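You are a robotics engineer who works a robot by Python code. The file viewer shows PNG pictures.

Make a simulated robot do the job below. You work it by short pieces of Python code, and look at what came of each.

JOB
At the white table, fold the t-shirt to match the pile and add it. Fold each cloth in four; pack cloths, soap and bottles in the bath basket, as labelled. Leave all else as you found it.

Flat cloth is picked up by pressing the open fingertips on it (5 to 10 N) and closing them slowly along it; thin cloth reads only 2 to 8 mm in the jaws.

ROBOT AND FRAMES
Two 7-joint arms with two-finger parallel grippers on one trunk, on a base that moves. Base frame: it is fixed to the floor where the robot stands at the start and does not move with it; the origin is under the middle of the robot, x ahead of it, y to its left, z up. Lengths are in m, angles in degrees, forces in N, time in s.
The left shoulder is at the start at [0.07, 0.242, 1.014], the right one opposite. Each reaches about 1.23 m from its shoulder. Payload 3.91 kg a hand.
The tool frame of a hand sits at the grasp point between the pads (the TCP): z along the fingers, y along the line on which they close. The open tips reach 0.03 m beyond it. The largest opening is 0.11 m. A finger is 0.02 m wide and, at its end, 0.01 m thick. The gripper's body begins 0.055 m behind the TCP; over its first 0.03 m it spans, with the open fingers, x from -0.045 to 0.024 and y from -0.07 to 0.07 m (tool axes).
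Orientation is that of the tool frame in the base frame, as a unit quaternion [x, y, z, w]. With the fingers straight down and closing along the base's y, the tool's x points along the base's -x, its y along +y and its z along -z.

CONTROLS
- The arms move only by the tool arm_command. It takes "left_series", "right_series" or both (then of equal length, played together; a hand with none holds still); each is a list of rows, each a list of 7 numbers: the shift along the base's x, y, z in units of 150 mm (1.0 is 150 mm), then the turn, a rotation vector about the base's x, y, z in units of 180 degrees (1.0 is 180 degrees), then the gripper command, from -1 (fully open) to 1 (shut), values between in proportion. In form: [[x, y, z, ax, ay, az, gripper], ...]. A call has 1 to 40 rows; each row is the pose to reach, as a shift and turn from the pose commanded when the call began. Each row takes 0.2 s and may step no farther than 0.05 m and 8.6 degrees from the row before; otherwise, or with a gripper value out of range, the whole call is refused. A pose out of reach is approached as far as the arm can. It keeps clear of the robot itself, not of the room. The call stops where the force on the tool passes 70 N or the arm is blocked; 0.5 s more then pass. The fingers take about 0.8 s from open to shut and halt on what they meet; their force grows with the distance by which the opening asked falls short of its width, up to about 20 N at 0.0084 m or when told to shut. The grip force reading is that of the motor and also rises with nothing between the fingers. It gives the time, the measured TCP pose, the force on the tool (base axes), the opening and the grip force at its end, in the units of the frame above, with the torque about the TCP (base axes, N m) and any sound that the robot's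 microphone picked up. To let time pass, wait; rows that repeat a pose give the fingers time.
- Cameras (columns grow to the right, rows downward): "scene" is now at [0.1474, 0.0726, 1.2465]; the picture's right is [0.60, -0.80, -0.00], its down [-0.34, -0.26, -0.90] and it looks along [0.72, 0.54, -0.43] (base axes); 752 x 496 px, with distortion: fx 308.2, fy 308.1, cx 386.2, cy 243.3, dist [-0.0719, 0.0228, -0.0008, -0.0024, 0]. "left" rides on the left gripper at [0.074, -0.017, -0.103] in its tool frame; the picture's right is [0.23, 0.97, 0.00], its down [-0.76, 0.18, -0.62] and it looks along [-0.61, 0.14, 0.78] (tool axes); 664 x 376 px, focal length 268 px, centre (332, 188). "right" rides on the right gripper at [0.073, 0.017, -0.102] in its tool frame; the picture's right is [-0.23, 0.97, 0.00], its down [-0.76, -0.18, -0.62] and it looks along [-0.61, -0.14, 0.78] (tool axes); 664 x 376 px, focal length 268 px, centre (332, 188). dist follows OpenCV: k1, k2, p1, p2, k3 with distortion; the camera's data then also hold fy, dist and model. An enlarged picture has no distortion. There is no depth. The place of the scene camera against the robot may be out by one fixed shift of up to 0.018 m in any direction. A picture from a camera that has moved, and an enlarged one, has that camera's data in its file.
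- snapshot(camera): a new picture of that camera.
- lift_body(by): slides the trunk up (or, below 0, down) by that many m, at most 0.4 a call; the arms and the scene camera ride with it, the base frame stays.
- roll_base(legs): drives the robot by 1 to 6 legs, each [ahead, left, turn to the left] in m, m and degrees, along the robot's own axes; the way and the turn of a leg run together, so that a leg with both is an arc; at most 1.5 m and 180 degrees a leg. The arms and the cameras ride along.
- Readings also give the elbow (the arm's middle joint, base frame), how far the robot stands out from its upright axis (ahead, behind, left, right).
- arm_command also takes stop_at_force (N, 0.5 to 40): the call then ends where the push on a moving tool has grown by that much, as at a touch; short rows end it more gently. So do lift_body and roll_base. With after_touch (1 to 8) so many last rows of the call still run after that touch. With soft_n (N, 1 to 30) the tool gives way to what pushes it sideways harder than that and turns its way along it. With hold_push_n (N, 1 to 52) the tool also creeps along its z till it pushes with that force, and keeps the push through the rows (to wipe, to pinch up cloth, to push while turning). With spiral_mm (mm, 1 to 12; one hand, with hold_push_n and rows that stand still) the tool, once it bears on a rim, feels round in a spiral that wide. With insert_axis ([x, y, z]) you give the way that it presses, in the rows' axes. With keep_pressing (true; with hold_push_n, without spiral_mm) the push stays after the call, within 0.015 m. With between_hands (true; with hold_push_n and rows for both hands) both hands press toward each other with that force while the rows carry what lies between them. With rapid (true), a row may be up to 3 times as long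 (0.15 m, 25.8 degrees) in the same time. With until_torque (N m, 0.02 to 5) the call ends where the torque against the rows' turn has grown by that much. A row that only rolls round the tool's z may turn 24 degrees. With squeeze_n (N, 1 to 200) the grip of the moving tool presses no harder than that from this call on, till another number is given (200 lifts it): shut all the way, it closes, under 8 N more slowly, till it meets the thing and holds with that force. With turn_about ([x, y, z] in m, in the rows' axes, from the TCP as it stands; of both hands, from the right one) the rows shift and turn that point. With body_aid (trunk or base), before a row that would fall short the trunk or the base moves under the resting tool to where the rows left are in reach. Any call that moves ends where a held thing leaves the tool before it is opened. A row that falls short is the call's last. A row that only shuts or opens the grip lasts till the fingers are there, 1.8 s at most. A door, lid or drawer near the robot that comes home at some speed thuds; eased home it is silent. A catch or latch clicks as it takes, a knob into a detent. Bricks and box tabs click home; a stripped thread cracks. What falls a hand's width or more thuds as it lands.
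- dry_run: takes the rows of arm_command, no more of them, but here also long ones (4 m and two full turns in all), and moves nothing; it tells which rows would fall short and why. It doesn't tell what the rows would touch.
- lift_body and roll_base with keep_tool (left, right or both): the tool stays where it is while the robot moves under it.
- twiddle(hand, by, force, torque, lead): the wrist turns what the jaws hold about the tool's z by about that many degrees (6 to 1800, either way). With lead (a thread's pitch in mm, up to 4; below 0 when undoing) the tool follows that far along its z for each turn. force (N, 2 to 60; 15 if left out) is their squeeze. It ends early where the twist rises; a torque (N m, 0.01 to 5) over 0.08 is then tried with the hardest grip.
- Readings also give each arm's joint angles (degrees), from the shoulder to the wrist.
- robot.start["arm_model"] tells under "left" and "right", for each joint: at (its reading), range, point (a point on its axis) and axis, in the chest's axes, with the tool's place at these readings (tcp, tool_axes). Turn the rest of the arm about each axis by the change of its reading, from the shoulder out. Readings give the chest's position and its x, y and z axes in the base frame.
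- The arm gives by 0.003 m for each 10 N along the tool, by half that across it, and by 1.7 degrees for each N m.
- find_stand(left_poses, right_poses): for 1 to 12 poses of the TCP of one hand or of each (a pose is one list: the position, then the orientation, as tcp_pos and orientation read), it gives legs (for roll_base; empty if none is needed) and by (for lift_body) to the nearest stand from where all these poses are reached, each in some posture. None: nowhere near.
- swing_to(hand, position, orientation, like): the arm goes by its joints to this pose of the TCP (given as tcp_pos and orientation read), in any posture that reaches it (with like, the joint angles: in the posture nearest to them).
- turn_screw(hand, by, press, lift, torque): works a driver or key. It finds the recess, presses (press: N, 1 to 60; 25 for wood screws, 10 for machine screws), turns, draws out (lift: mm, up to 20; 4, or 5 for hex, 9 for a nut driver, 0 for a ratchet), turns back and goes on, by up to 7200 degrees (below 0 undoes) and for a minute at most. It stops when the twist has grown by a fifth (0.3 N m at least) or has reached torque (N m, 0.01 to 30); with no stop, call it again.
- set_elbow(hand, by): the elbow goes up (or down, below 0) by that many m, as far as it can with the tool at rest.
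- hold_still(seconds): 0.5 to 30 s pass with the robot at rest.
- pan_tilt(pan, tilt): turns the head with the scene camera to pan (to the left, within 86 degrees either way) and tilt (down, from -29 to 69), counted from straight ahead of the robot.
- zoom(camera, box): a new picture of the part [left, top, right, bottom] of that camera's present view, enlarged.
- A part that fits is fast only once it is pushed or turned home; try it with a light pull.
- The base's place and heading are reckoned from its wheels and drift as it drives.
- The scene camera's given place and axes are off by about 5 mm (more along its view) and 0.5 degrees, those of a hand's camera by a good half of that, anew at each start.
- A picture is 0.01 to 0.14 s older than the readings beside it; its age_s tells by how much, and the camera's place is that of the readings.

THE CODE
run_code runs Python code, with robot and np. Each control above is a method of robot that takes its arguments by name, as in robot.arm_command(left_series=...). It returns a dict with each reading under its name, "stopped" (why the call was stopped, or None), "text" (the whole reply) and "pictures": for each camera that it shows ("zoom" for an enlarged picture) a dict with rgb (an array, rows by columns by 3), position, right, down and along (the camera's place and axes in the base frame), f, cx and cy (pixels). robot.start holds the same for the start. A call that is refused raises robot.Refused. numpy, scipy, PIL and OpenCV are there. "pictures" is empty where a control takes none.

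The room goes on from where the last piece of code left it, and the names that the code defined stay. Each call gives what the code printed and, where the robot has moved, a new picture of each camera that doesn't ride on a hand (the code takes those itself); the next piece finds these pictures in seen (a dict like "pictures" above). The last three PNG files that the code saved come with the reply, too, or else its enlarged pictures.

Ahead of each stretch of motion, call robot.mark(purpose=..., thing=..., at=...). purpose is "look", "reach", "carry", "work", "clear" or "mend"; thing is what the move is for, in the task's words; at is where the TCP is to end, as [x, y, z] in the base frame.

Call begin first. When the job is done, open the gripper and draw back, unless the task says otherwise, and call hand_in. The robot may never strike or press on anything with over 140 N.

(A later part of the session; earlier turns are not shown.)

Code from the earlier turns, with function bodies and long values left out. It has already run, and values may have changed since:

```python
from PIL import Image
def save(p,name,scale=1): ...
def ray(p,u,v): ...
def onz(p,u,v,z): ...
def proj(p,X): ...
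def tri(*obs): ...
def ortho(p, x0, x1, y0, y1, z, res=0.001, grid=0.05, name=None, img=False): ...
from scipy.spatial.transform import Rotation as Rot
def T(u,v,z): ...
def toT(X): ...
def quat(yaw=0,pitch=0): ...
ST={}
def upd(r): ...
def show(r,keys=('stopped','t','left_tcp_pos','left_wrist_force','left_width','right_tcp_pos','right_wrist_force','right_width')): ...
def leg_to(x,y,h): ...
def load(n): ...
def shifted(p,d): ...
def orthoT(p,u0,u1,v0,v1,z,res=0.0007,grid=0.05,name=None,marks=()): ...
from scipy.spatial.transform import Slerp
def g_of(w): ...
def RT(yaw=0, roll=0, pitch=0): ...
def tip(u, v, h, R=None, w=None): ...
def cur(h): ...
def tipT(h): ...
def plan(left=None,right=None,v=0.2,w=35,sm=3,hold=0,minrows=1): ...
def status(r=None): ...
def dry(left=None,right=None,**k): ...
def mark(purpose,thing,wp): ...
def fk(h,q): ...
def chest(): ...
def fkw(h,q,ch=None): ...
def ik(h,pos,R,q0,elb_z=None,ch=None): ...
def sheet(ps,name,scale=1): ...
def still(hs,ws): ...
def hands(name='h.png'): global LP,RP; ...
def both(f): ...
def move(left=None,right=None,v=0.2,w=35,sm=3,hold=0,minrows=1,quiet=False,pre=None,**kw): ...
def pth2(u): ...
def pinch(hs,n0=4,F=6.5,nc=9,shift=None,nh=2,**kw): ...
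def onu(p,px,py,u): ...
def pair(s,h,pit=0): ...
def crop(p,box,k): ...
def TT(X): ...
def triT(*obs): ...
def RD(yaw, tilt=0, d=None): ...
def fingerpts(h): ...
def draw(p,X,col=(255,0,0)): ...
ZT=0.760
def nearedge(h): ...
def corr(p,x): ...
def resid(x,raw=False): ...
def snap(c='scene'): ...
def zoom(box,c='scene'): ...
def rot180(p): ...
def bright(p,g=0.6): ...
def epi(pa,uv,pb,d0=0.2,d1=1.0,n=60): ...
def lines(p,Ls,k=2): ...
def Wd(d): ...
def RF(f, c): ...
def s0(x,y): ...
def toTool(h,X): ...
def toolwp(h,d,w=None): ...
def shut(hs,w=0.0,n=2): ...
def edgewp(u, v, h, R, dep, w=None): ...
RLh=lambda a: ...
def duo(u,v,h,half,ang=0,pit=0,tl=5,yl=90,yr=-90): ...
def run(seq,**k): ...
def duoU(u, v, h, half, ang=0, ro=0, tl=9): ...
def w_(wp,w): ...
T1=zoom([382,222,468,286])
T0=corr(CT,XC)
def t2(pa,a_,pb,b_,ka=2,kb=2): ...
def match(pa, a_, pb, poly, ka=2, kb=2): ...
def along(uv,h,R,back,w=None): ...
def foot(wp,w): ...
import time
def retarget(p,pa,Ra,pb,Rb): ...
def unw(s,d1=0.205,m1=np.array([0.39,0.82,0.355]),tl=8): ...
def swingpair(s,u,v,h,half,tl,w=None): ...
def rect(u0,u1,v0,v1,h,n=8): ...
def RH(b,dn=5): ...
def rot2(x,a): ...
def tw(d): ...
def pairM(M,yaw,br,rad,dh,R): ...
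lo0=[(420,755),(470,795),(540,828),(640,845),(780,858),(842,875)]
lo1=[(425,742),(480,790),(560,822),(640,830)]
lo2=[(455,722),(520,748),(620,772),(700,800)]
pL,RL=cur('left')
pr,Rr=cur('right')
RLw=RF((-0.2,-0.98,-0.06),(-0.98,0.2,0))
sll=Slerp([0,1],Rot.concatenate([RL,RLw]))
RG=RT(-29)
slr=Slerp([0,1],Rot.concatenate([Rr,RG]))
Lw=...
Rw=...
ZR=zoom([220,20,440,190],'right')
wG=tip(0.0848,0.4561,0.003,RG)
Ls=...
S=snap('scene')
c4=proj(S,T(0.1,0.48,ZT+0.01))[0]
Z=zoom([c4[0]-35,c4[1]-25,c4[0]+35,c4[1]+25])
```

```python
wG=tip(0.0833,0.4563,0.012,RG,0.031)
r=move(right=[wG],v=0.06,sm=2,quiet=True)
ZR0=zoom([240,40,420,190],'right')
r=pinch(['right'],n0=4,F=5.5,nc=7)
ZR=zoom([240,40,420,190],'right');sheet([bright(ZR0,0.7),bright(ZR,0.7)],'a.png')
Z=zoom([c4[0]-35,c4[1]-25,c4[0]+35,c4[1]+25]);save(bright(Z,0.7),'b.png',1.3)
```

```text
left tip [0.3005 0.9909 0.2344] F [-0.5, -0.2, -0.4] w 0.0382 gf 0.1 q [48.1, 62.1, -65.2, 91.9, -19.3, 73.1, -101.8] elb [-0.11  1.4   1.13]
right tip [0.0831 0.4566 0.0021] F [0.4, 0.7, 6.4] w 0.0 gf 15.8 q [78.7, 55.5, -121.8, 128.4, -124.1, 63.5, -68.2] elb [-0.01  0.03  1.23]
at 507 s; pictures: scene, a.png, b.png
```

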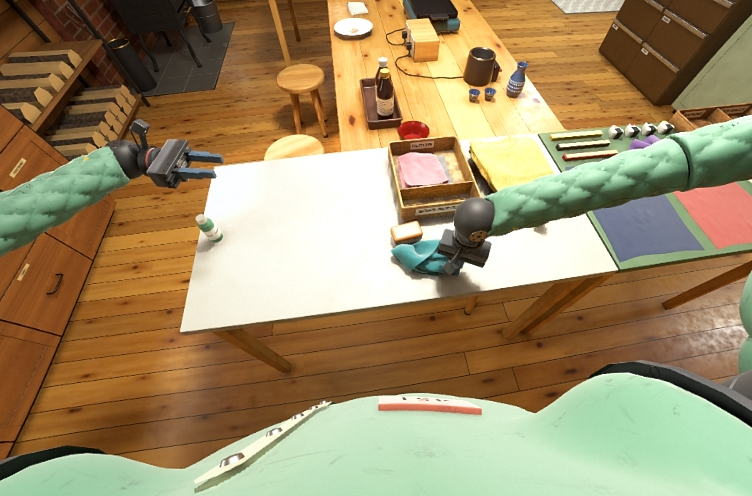

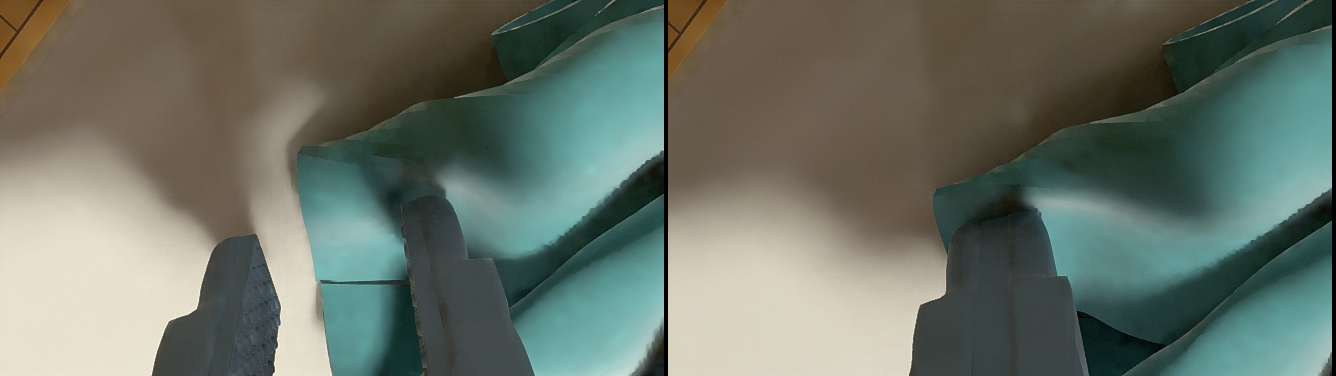

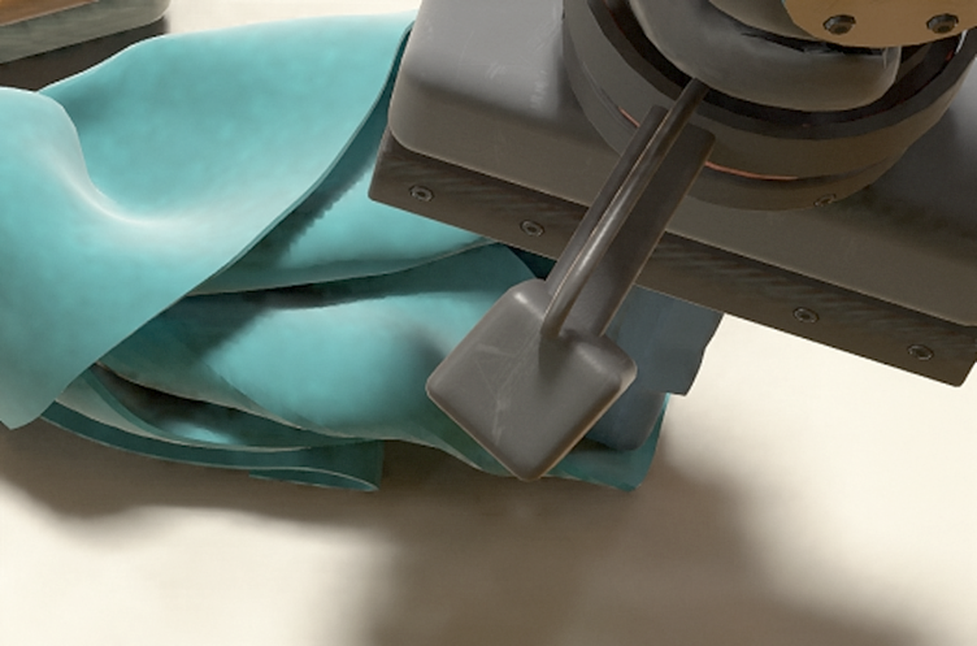

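```python
nG=np.array([0.485,0.875])
RG2=RD(-29,3,nG)
cG=np.array([0.0831,0.4566])+0.011*nG
mark('mend','corner of the teal cloth',tip(*cG,0.003,RG2))
r=move(right=[tip(0.0831,0.4566,0.014,RG,0.004),tip(*cG,0.02,RG2,0.028)],v=0.06,sm=2)
time.sleep(0.3)
ZR=zoom([240,40,420,190],'right')
Image.fromarray(lines(bright(ZR,0.6),foot(tip(*cG,0.003,RG2),ST['right_width']))).save('a.png')
Z=zoom([c4[0]-35,c4[1]-25,c4[0]+35,c4[1]+25]);save(bright(Z,0.7),'b.png',1.3)
```

```text
left tip [0.3007 0.9908 0.2343] F [-0.4, 0.0, -0.8] w 0.0382 gf 0.1 q [48.1, 62.2, -65.2, 91.9, -19.3, 73.1, -101.8] elb [-0.11  1.4   1.13]
right tip [0.0881 0.4658 0.0186] F [-0.6, 0.5, 0.6] w 0.0281 gf 0.0 q [79.3, 56.4, -120.6, 129.6, -123.6, 62.4, -68.5] elb [-0.02  0.02  1.23]
at 509 s; pictures: scene, a.png, b.png
```

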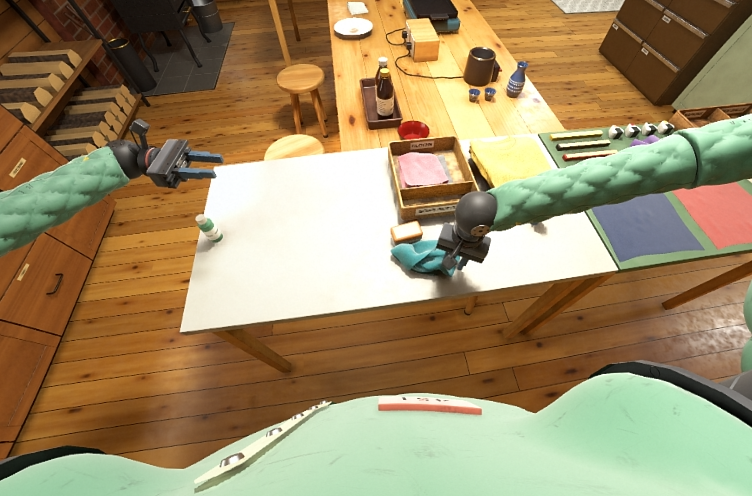

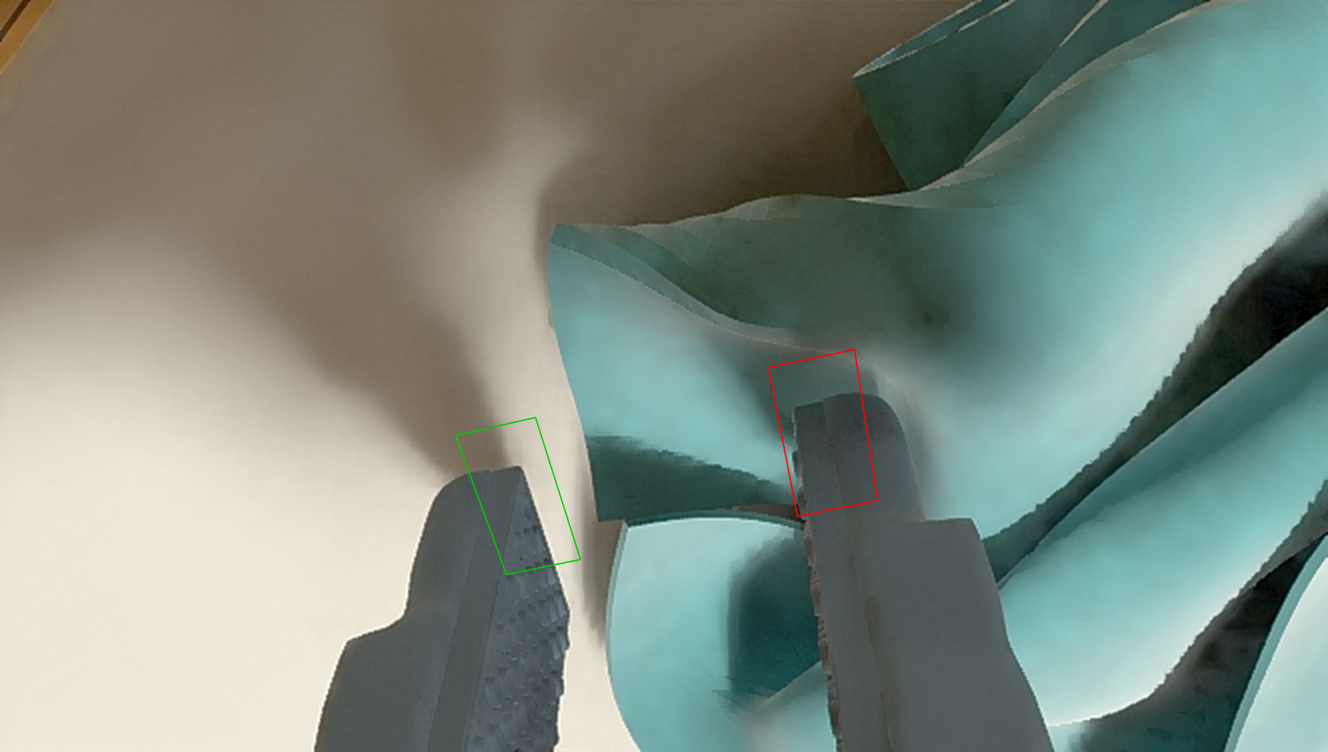

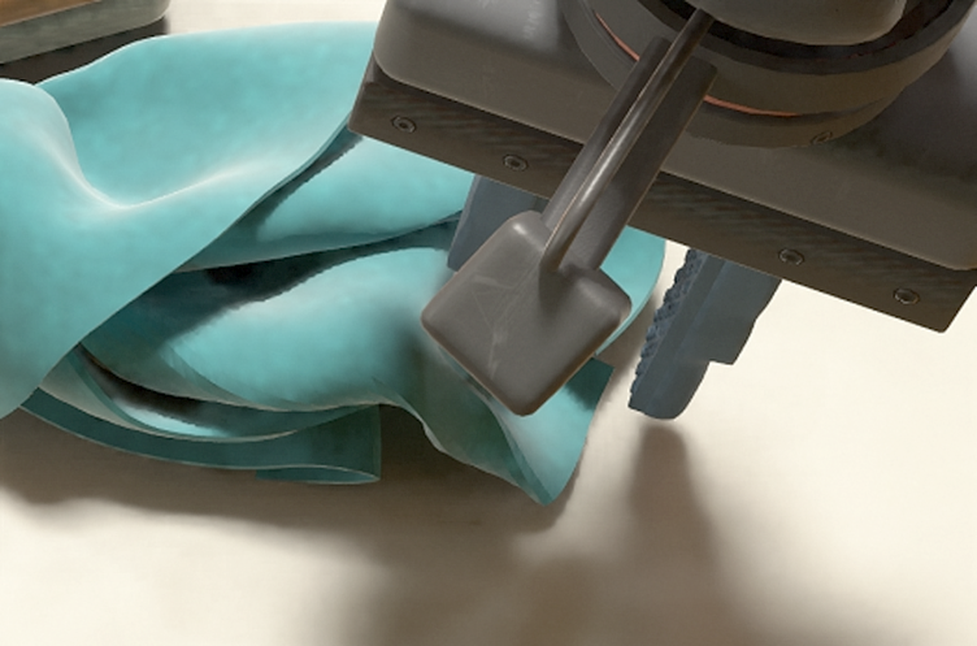

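```python
print('F',t2(ZR,(625,525),Z,(595,355),2,1.3),'G',t2(ZR,(598,519),Z,(613,366),2,1.3),'tip',t2(ZR,(553,232),Z,(548,505),2,1.3))
ZRb=zoom([270,100,400,215],'right');save(bright(ZRb,0.6),'a.png',1.8)
Zb=zoom([440,245,475,280]);save(bright(Zb,0.6),'b.png',1.3)
hands()
```

```text
F (array([0.08  , 0.466 , 0.0292]), [0.0005, 0.0005]) G (array([0.082 , 0.4602, 0.0186]), [0.0009, 0.0009]) tip (array([0.0567, 0.4784, 0.0139]), [0.0, 0.0])
at 509 s; pictures: a.png, b.png, h.png
```

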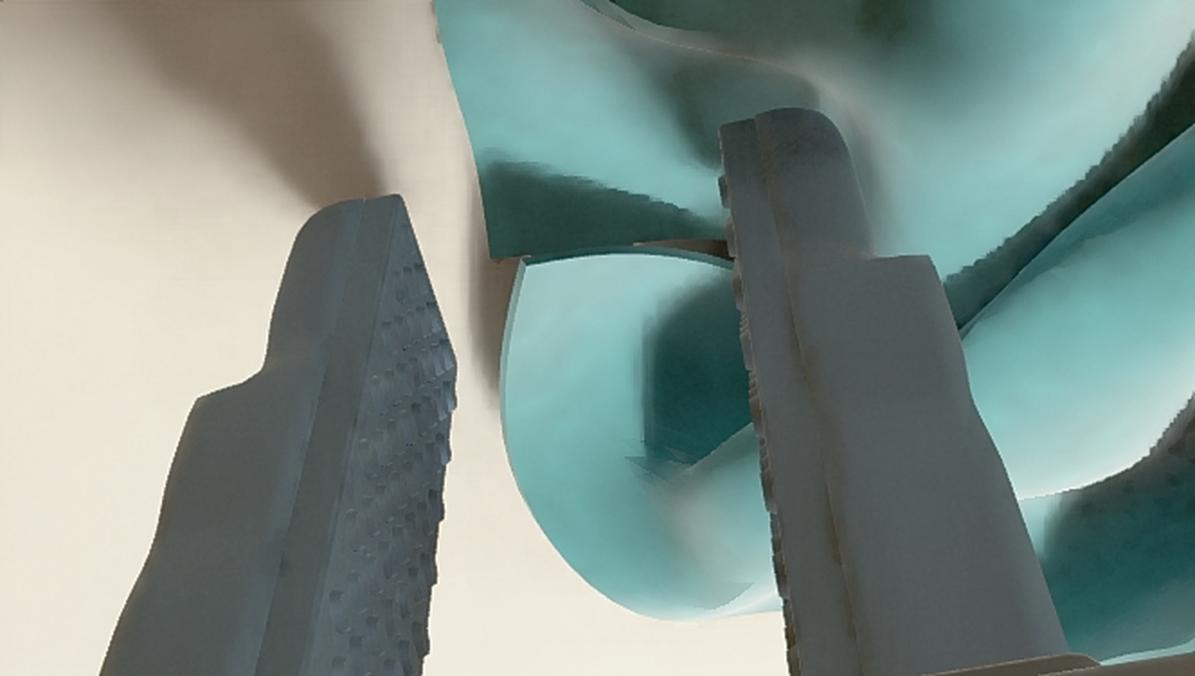

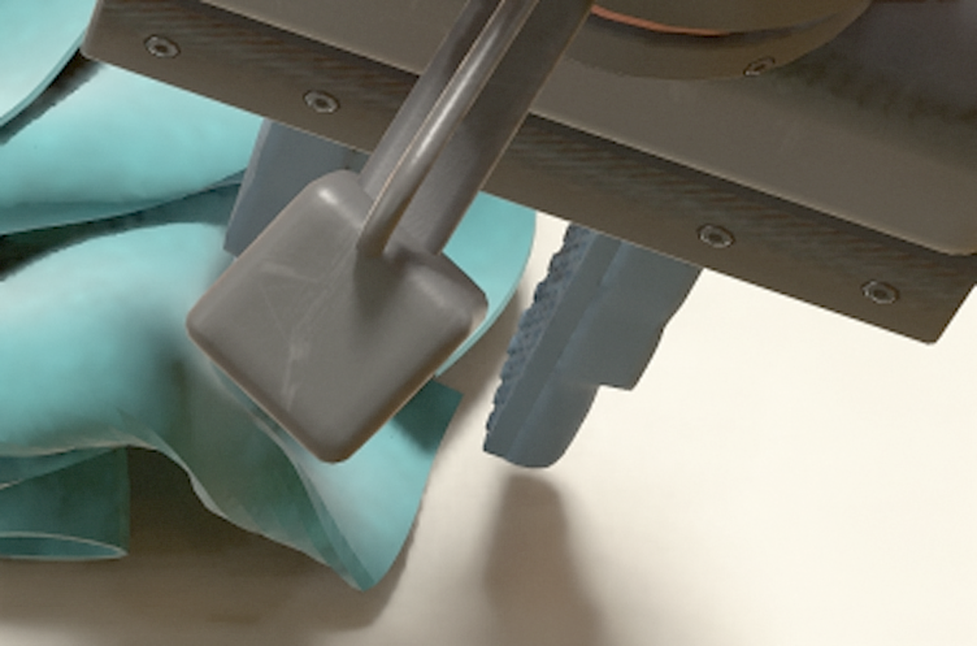

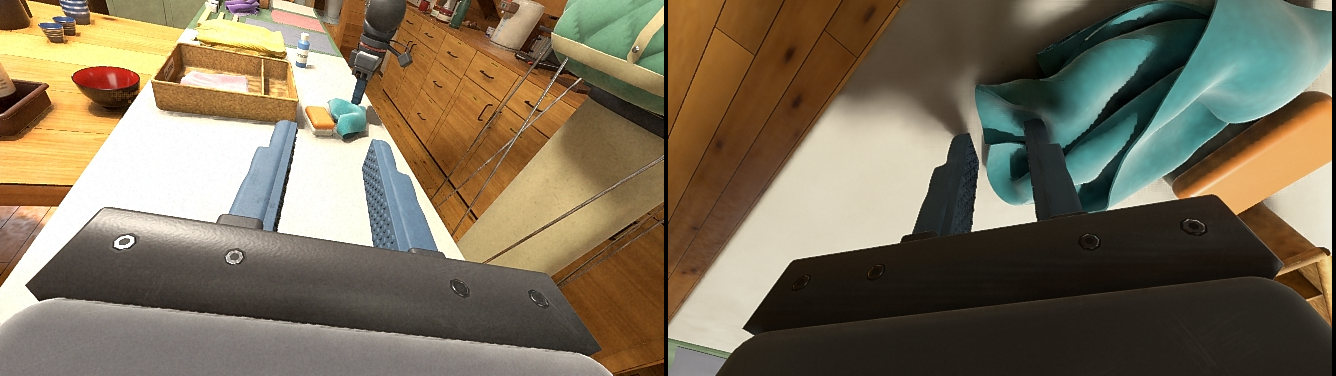

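```python
ZRprev=ZR
eG=np.array([0.875,-0.485])
cF=np.array([0.0881,0.4658])+0.0155*eG+0.001*nG
r=move(right=[tip(0.0891,0.4653,0.028,RG2,0.03),tip(*cF,0.026,RD(-24,2,nG),0.032)],v=0.05,sm=2)
time.sleep(0.4)
ZR=zoom([240,40,420,190],'right')
Image.fromarray(lines(bright(ZR,0.6),foot(tip(*cF,0.003,cur('right')[1]),ST['right_width']))).save('a.png')
Z=zoom([c4[0]-35,c4[1]-25,c4[0]+35,c4[1]+25]);save(bright(Z,0.7),'b.png',1.3)
```

```text
left tip [0.3007 0.9907 0.2344] F [-0.5, 0.1, -0.6] w 0.0382 gf 0.0 q [48.1, 62.2, -65.2, 91.9, -19.3, 73.1, -101.8] elb [-0.11  1.4   1.13]
right tip [0.1031 0.459  0.0258] F [0.1, 0.2, 0.5] w 0.031 gf 0.0 q [81.0, 56.6, -120.7, 128.4, -120.9, 62.1, -75.5] elb [-0.02  0.02  1.24]
at 510 s; pictures: scene, a.png, b.png
```

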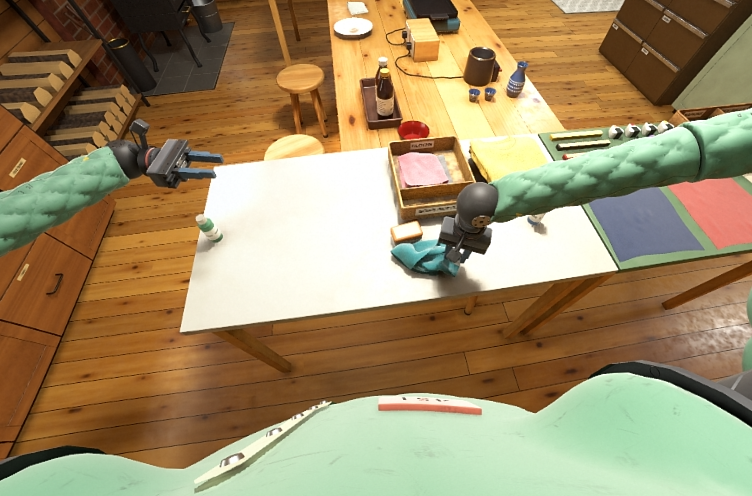

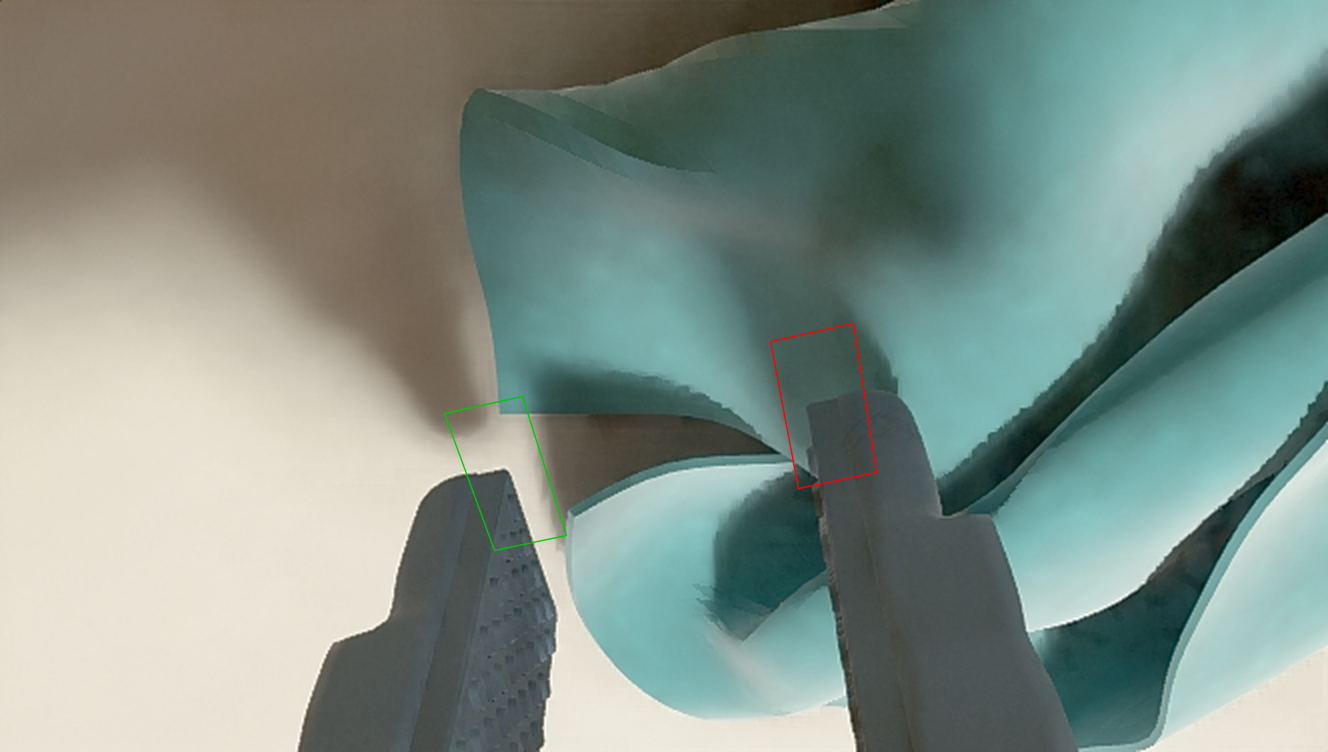

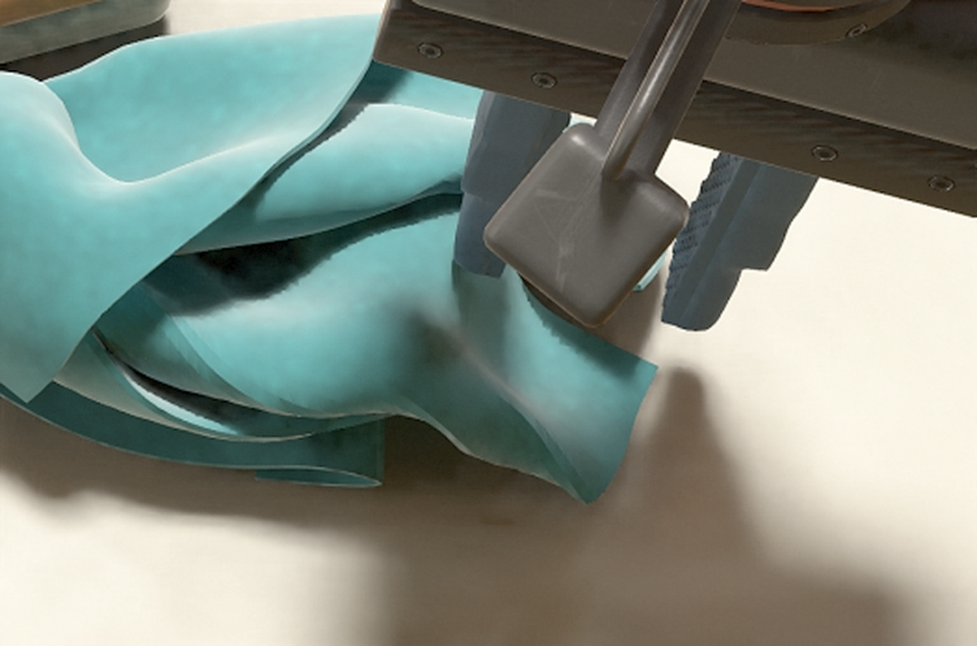

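```python
X,e=tri((ZR,568/2,515/2),(Z,638/1.3,290/1.3));print('F',TT(X),e,toTool('right',X))
X,e=tri((ZR,501/2,412/2),(Z,657/1.3,366/1.3));print('G',TT(X),e,toTool('right',X))
X,e=tri((ZR,507/2,470/2),(Z,662/1.3,322/1.3));print('outer finger corner',TT(X),e,toTool('right',X))
ZL=zoom([325,75,385,145],'left');save(bright(ZL,0.7),'a.png',2)
print(TT(np.array(ZL['position'])))
```

```text
F [0.0867 0.4578 0.0425] [0.0, 0.0] [ 0.0145 -0.0071 -0.017 ]
G [0.0829 0.45   0.0152] [0.0003, 0.0003] [ 0.0148 -0.017   0.0099]
outer finger corner [0.0814 0.4539 0.0375] [0.0005, 0.0005] [ 0.0177 -0.0131 -0.0122]
[0.3434 1.1117 0.3158]
at 510 s; pictures: a.png
```

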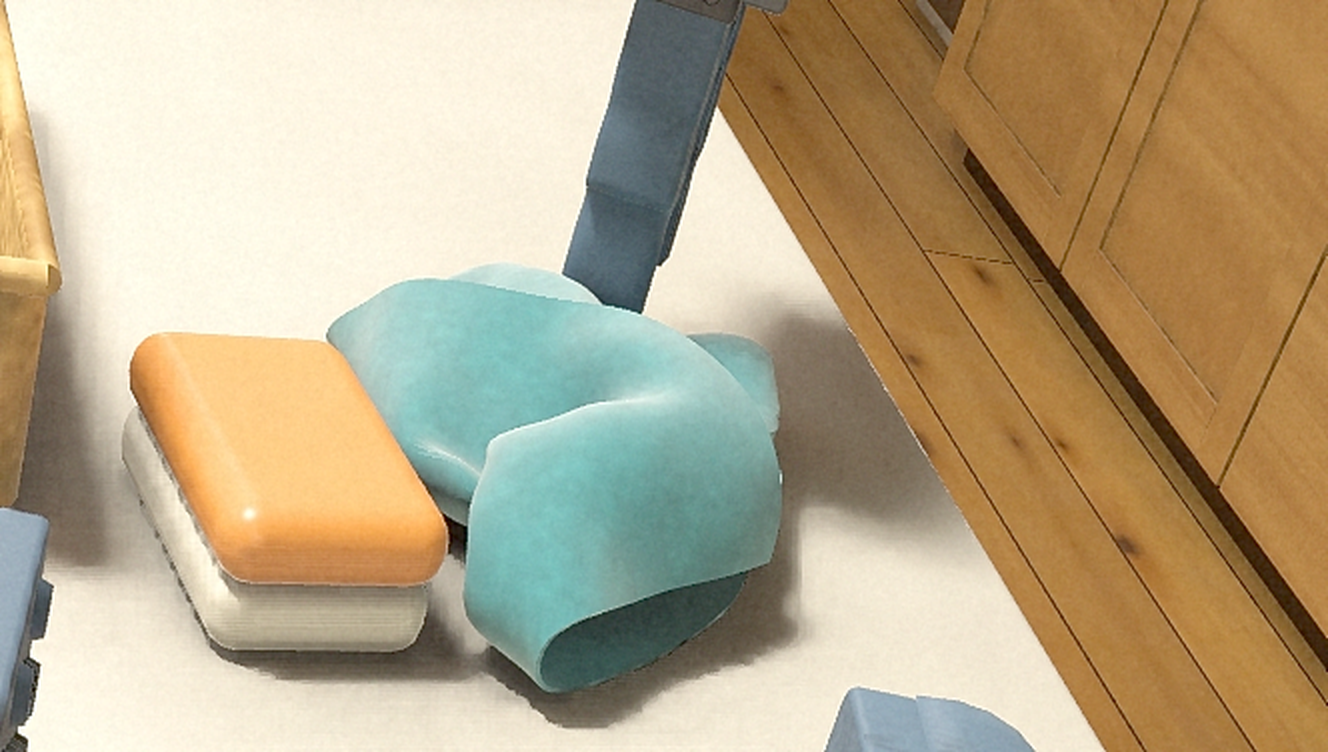

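```python
Ze=zoom([385,235,435,280]);save(bright(Ze,0.7),'b.png',2)
Ls=[epi(ZL,(a[0]/2,a[1]/2),Ze,0.55,0.8) for a in [(770,563),(690,580),(610,608),(545,660),(779,490),(745,575)]]
Image.fromarray(lines(bright(Ze,0.7),Ls)).save('b.png')
```

```text
at 510 s; pictures: b.png
```

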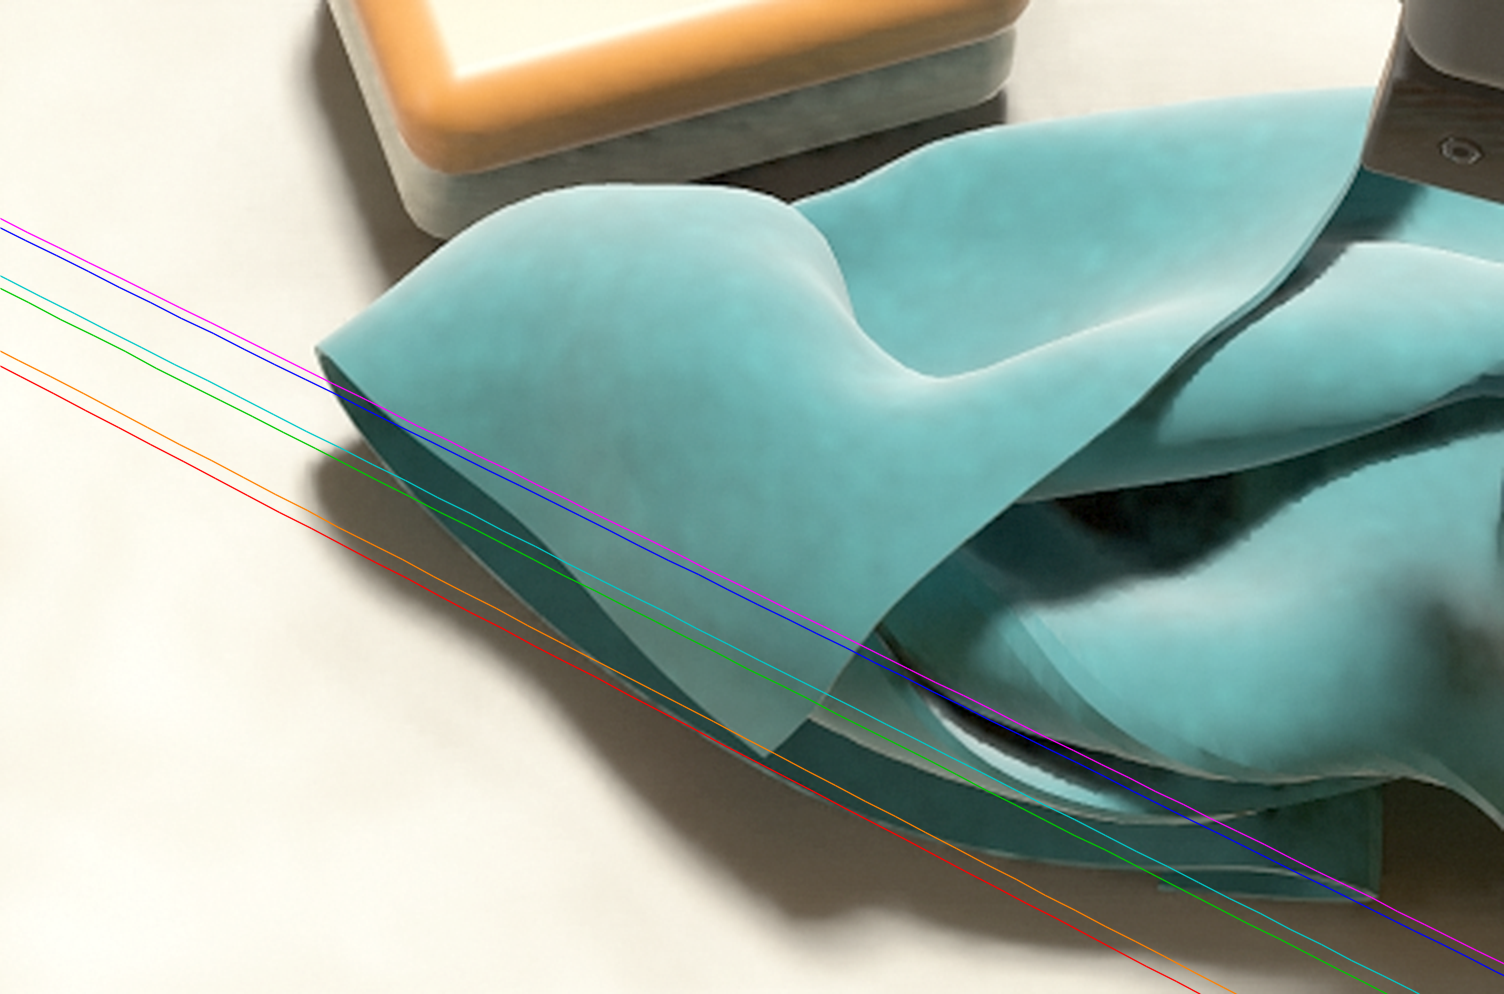

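```python
print('E',t2(ZL,(770,563),Ze,(765,756)))
sideS=[(765,756),(690,690),(620,620),(560,555),(490,495),(420,445),(360,390),(318,347)]
for a in [(730,572),(690,580),(650,592),(610,608),(570,632)]: print('side',a,match(ZL,a,Ze,sideS))
efS=[(765,756),(808,718),(845,665),(880,622),(950,555),(1030,495),(1130,415)]
for a in [(776,535),(781,495),(775,450),(750,405),(700,350)]: print('EF',a,match(ZL,a,Ze,efS))
loS=[(400,480),(500,585),(600,665),(700,735),(800,790)]
for a in [(600,680),(660,652),(710,618),(742,580)]: print('lower',a,match(ZL,a,Ze,loS))
```

```text
E (array([0.0904, 0.577 , 0.0197]), [0.0005, 0.0005])
side (730, 572) (array([0.1022, 0.5852, 0.0206]), np.float64(0.0), array([676., 676.]))
side (690, 580) (array([0.1142, 0.5933, 0.022 ]), np.float64(0.0), array([591., 588.]))
side (650, 592) (array([0.1257, 0.6014, 0.0227]), np.float64(0.0), array([506., 509.]))
side (610, 608) (array([0.1378, 0.6124, 0.0242]), np.float64(0.0), array([398., 425.]))
side (570, 632) (array([0.1462, 0.616 , 0.0196]), np.float64(0.0), array([358., 388.]))
EF (776, 535) (array([0.0898, 0.575 , 0.0253]), np.float64(0.0), array([784., 739.]))
EF (781, 495) (array([0.0902, 0.5712, 0.033 ]), np.float64(0.0001), array([819., 702.]))
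EF (775, 450) (array([0.0929, 0.5662, 0.0409]), np.float64(0.0001), array([864., 642.]))
EF (750, 405) (array([0.0982, 0.5573, 0.0463]), np.float64(0.0001), array([936., 569.]))
EF (700, 350) (array([0.1069, 0.5413, 0.0498]), np.float64(0.0002), array([1063.,  468.]))
lower (600, 680) (array([0.1316, 0.6044, 0.0019]), np.float64(0.0001), array([469., 553.]))
lower (660, 652) (array([0.1152, 0.5928, 0.0033]), np.float64(0.0), array([587., 655.]))
lower (710, 618) (array([0.1025, 0.5838, 0.0079]), np.float64(0.0), array([682., 722.]))
lower (742, 580) (array([0.1026, 0.5936, 0.0236]), np.float64(0.0), array([605., 669.]))
at 510 s; pictures: none, as the robot has not moved
```

```python
pr,Rr=cur('right');t0=pr+0.03*Rr.apply([0,0,1])
Rn=Rr*Rot.from_euler('y',-18,degrees=True)
print('finger dir in old tool frame',Rr.inv().apply(Rn.apply([0,0,1])))
def tw(d,w): return (t0+Rr.apply(d)-0.03*Rn.apply([0,0,1]),Rn,w)
r=move(right=[tw([-0.008,0.0,0.0155],0.032)],v=0.04,w=25,sm=2)
time.sleep(0.3)
ZR=zoom([240,50,420,200],'right');save(bright(ZR,0.6),'a.png',2)
Z=zoom([c4[0]-35,c4[1]-25,c4[0]+35,c4[1]+25]);save(bright(Z,0.7),'b.png',1.3)
```

```text
finger dir in old tool frame [-3.09016994e-01  1.61995826e-17  9.51056516e-01]
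left tip [0.3005 0.9908 0.2344] F [-0.4, 0.5, -0.7] w 0.0382 gf 0.1 q [48.1, 62.2, -65.2, 91.9, -19.3, 73.1, -101.8] elb [-0.11  1.4   1.13]
right tip [0.1098 0.4569 0.0105] F [-1.0, -0.6, 1.2] w 0.031 gf 0.1 q [76.8, 54.2, -122.7, 131.8, -146.9, 71.0, -60.1] elb [-0.01  0.03  1.21]
at 511 s; pictures: scene, a.png, b.png
```

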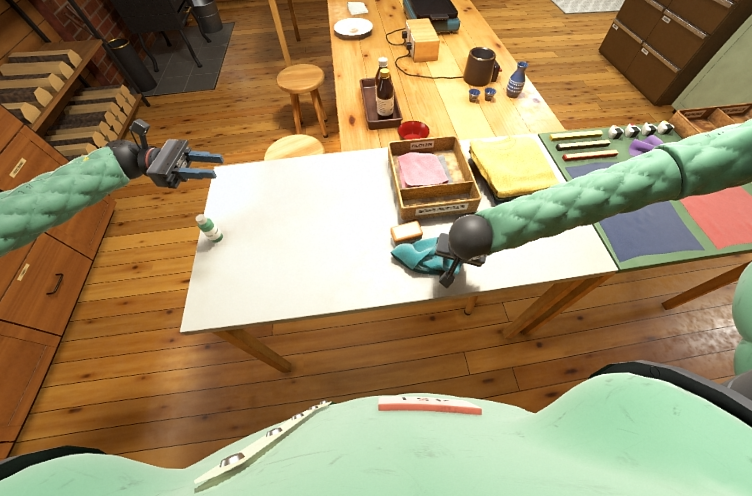

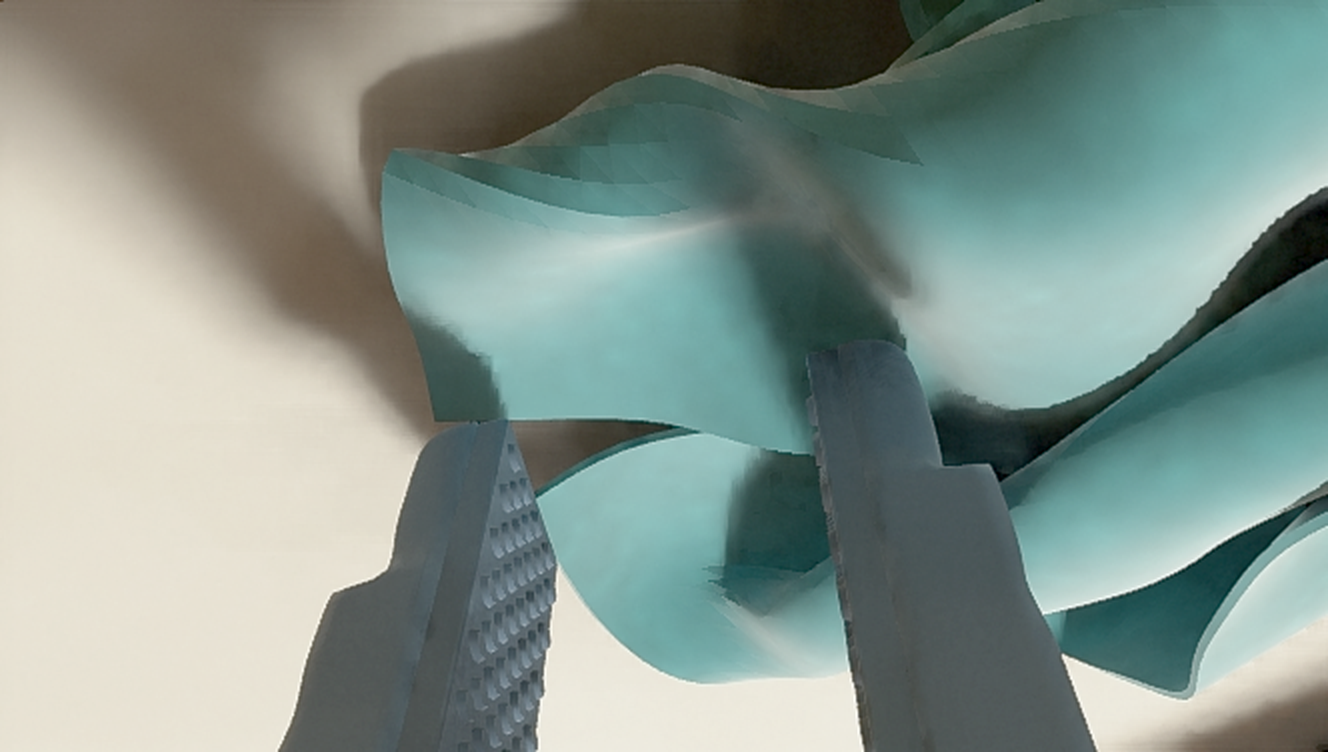

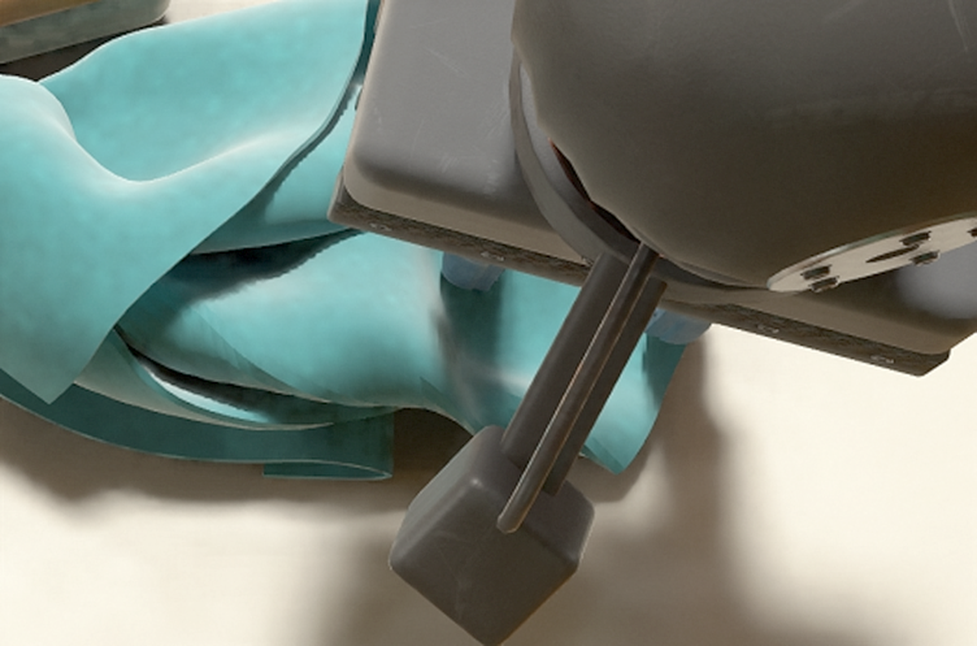

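```python
pr,Rr=cur('right');t0=TT(pr+0.03*Rr.apply([0,0,1]))
cG=t0[:2]+0.0125*np.array([np.cos(np.radians(156)),np.sin(np.radians(156))])
RG3=RD(-41,2,(0.66,0.75))
r=move(right=[tip(*(0.7*t0[:2]+0.3*cG),0.018,Slerp([0,1],Rot.concatenate([Rr,RG3]))(0.4),0.032),tip(*cG,0.017,RG3,0.032)],v=0.04,w=25,sm=2)
time.sleep(0.3)
ZR=zoom([240,50,420,200],'right')
Image.fromarray(lines(bright(ZR,0.6),foot(tip(*cG,0.003,cur('right')[1]),ST['right_width']))).save('a.png')
```

```text
left tip [0.3005 0.9908 0.2344] F [-0.2, 0.3, -0.6] w 0.0382 gf 0.0 q [48.1, 62.2, -65.2, 91.9, -19.3, 73.1, -101.8] elb [-0.11  1.4   1.13]
right tip [0.0989 0.4621 0.0177] F [-0.3, 0.3, 1.1] w 0.031 gf 0.0 q [77.0, 56.6, -117.1, 128.2, -122.5, 64.5, -58.5] elb [-0.02  0.02  1.22]
at 513 s; pictures: scene, a.png
```

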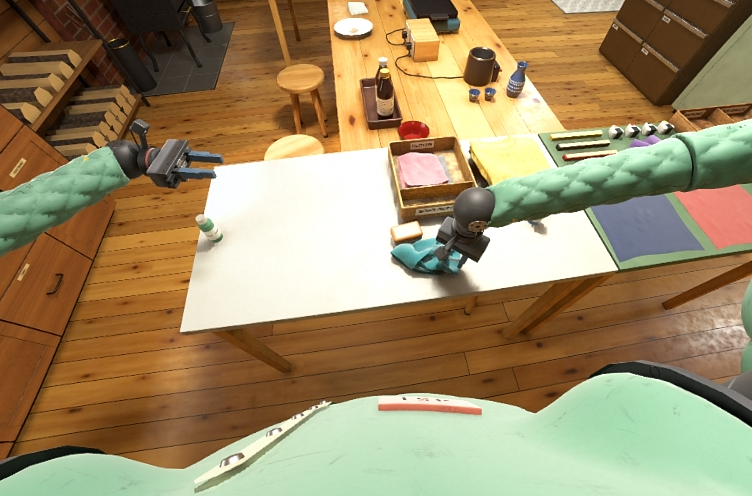

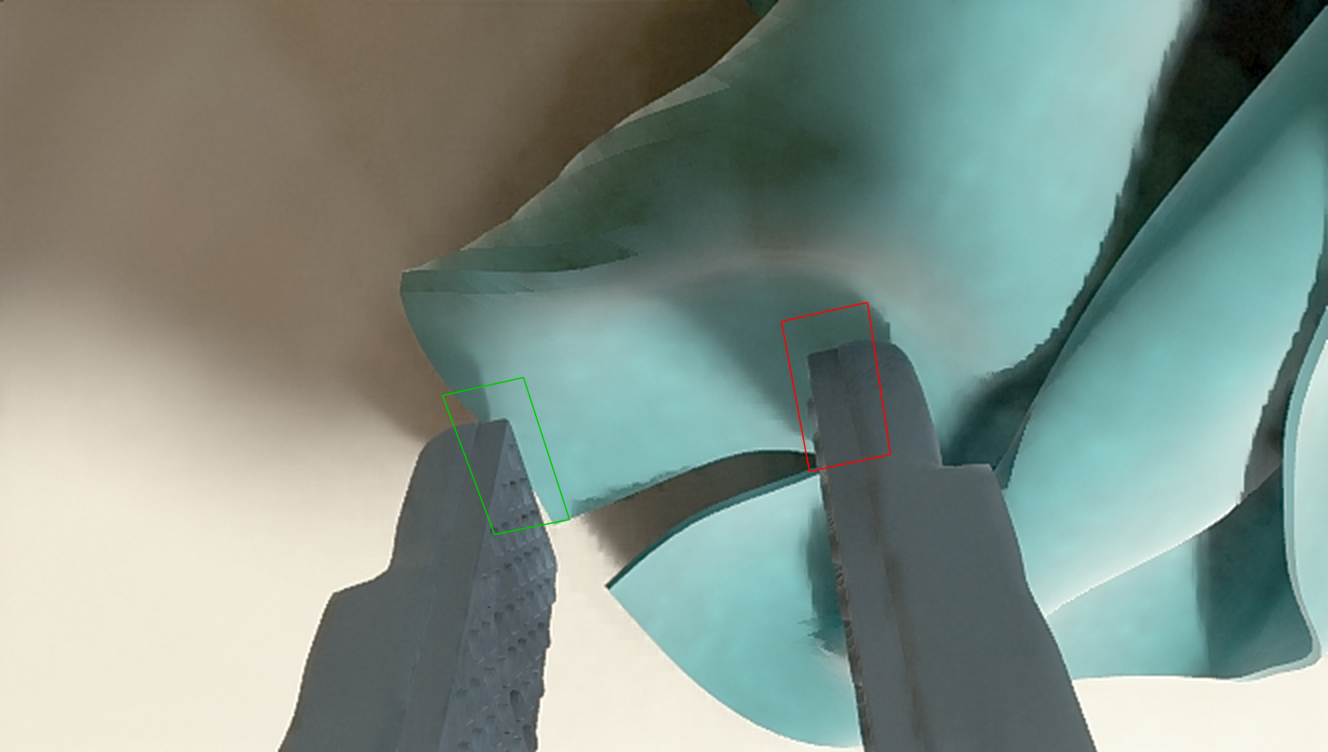

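```python
r=move(right=[toolwp('right',[0.002,0.002,0.007],0.029)],v=0.04,sm=2,quiet=True)
r=pinch(['right'],n0=3,F=7,nc=7)
ZR=zoom([240,50,420,200],'right');save(bright(ZR,0.6),'a.png',2)
```

```text
left tip [0.3006 0.9909 0.2343] F [-0.3, 0.0, -0.6] w 0.0382 gf 0.0 q [48.1, 62.1, -65.2, 91.9, -19.3, 73.1, -101.8] elb [-0.11  1.4   1.13]
right tip [0.0986 0.4653 0.0022] F [-0.6, -0.4, 7.9] w 0.0 gf 15.5 q [75.9, 55.6, -117.6, 127.1, -124.0, 63.8, -57.6] elb [-0.02  0.02  1.21]
at 518 s; pictures: scene, a.png
```

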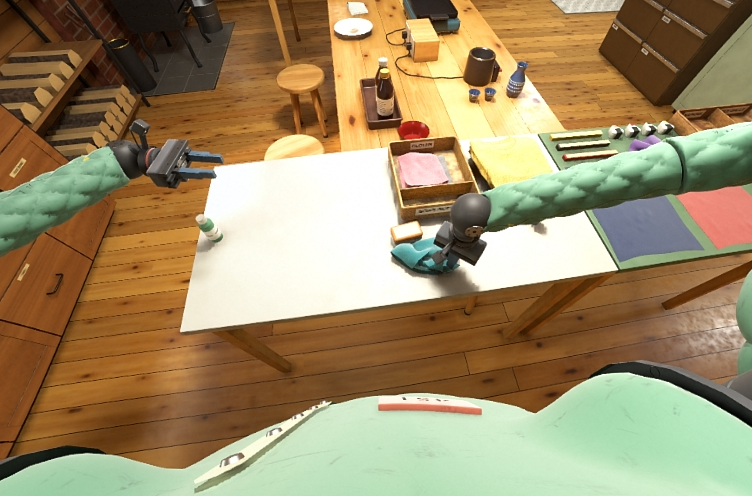

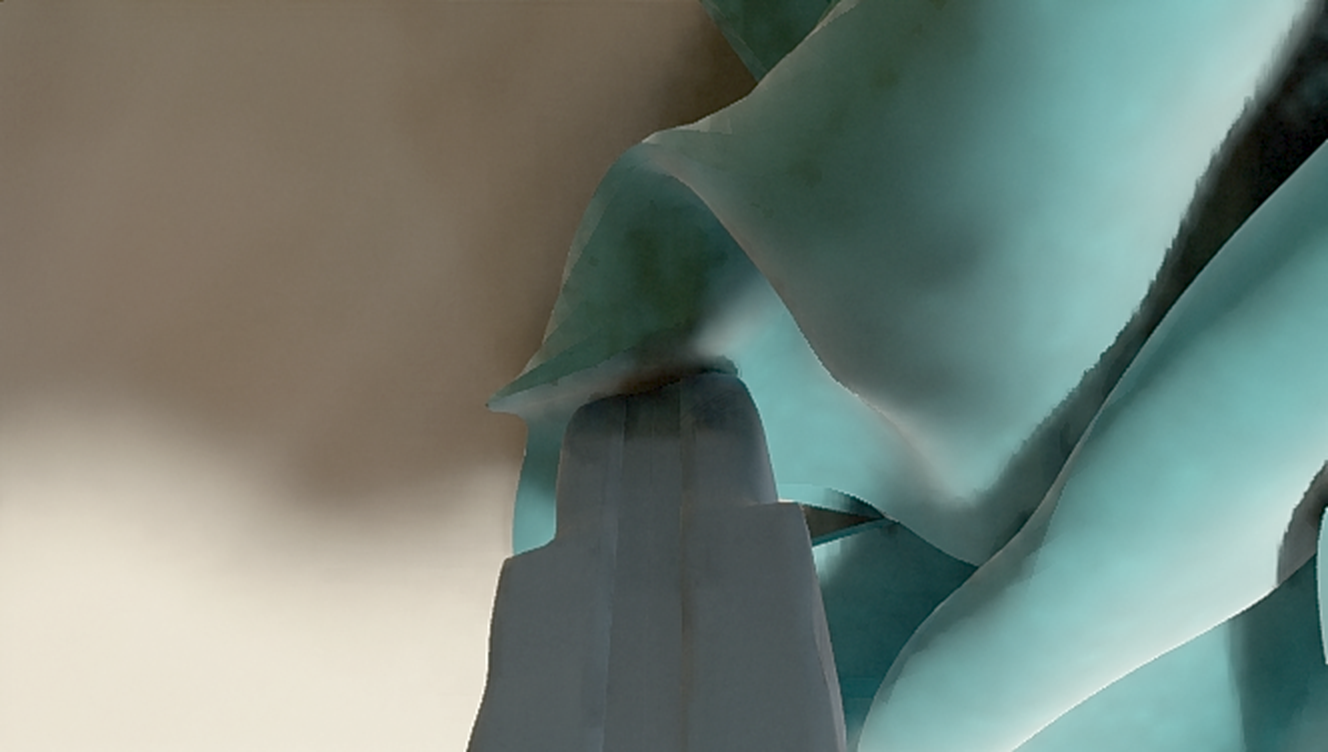

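```python
t0=tipT('right')
r=move(right=[tip(t0[0]-0.002,t0[1]-0.002,0.035,RG3,0.0),tip(0.10,0.43,0.075,RT(-60),0.035)],v=[0.07,0.1],w=30)
time.sleep(0.5)
ZR=zoom([220,0,460,190],'right');save(bright(ZR,0.6),'a.png',2)
Z=zoom([c4[0]-45,c4[1]-30,c4[0]+30,c4[1]+20]);save(bright(Z,0.7),'b.png',2)
ZL=zoom([325,75,385,145],'left');save(bright(ZL,0.7),'c.png',1.5)
```

```text
left tip [0.3008 0.9905 0.2344] F [-0.4, 0.7, -0.8] w 0.0382 gf 0.1 q [48.1, 62.1, -65.2, 91.9, -19.3, 73.1, -101.8] elb [-0.11  1.4   1.13]
right tip [0.1004 0.4294 0.0729] F [-0.4, 0.8, 1.2] w 0.0349 gf 0.0 q [80.0, 62.3, -113.7, 131.5, -116.9, 69.2, -44.8] elb [-0.06 -0.01  1.25]
at 520 s; pictures: scene, a.png, b.png, c.png
```

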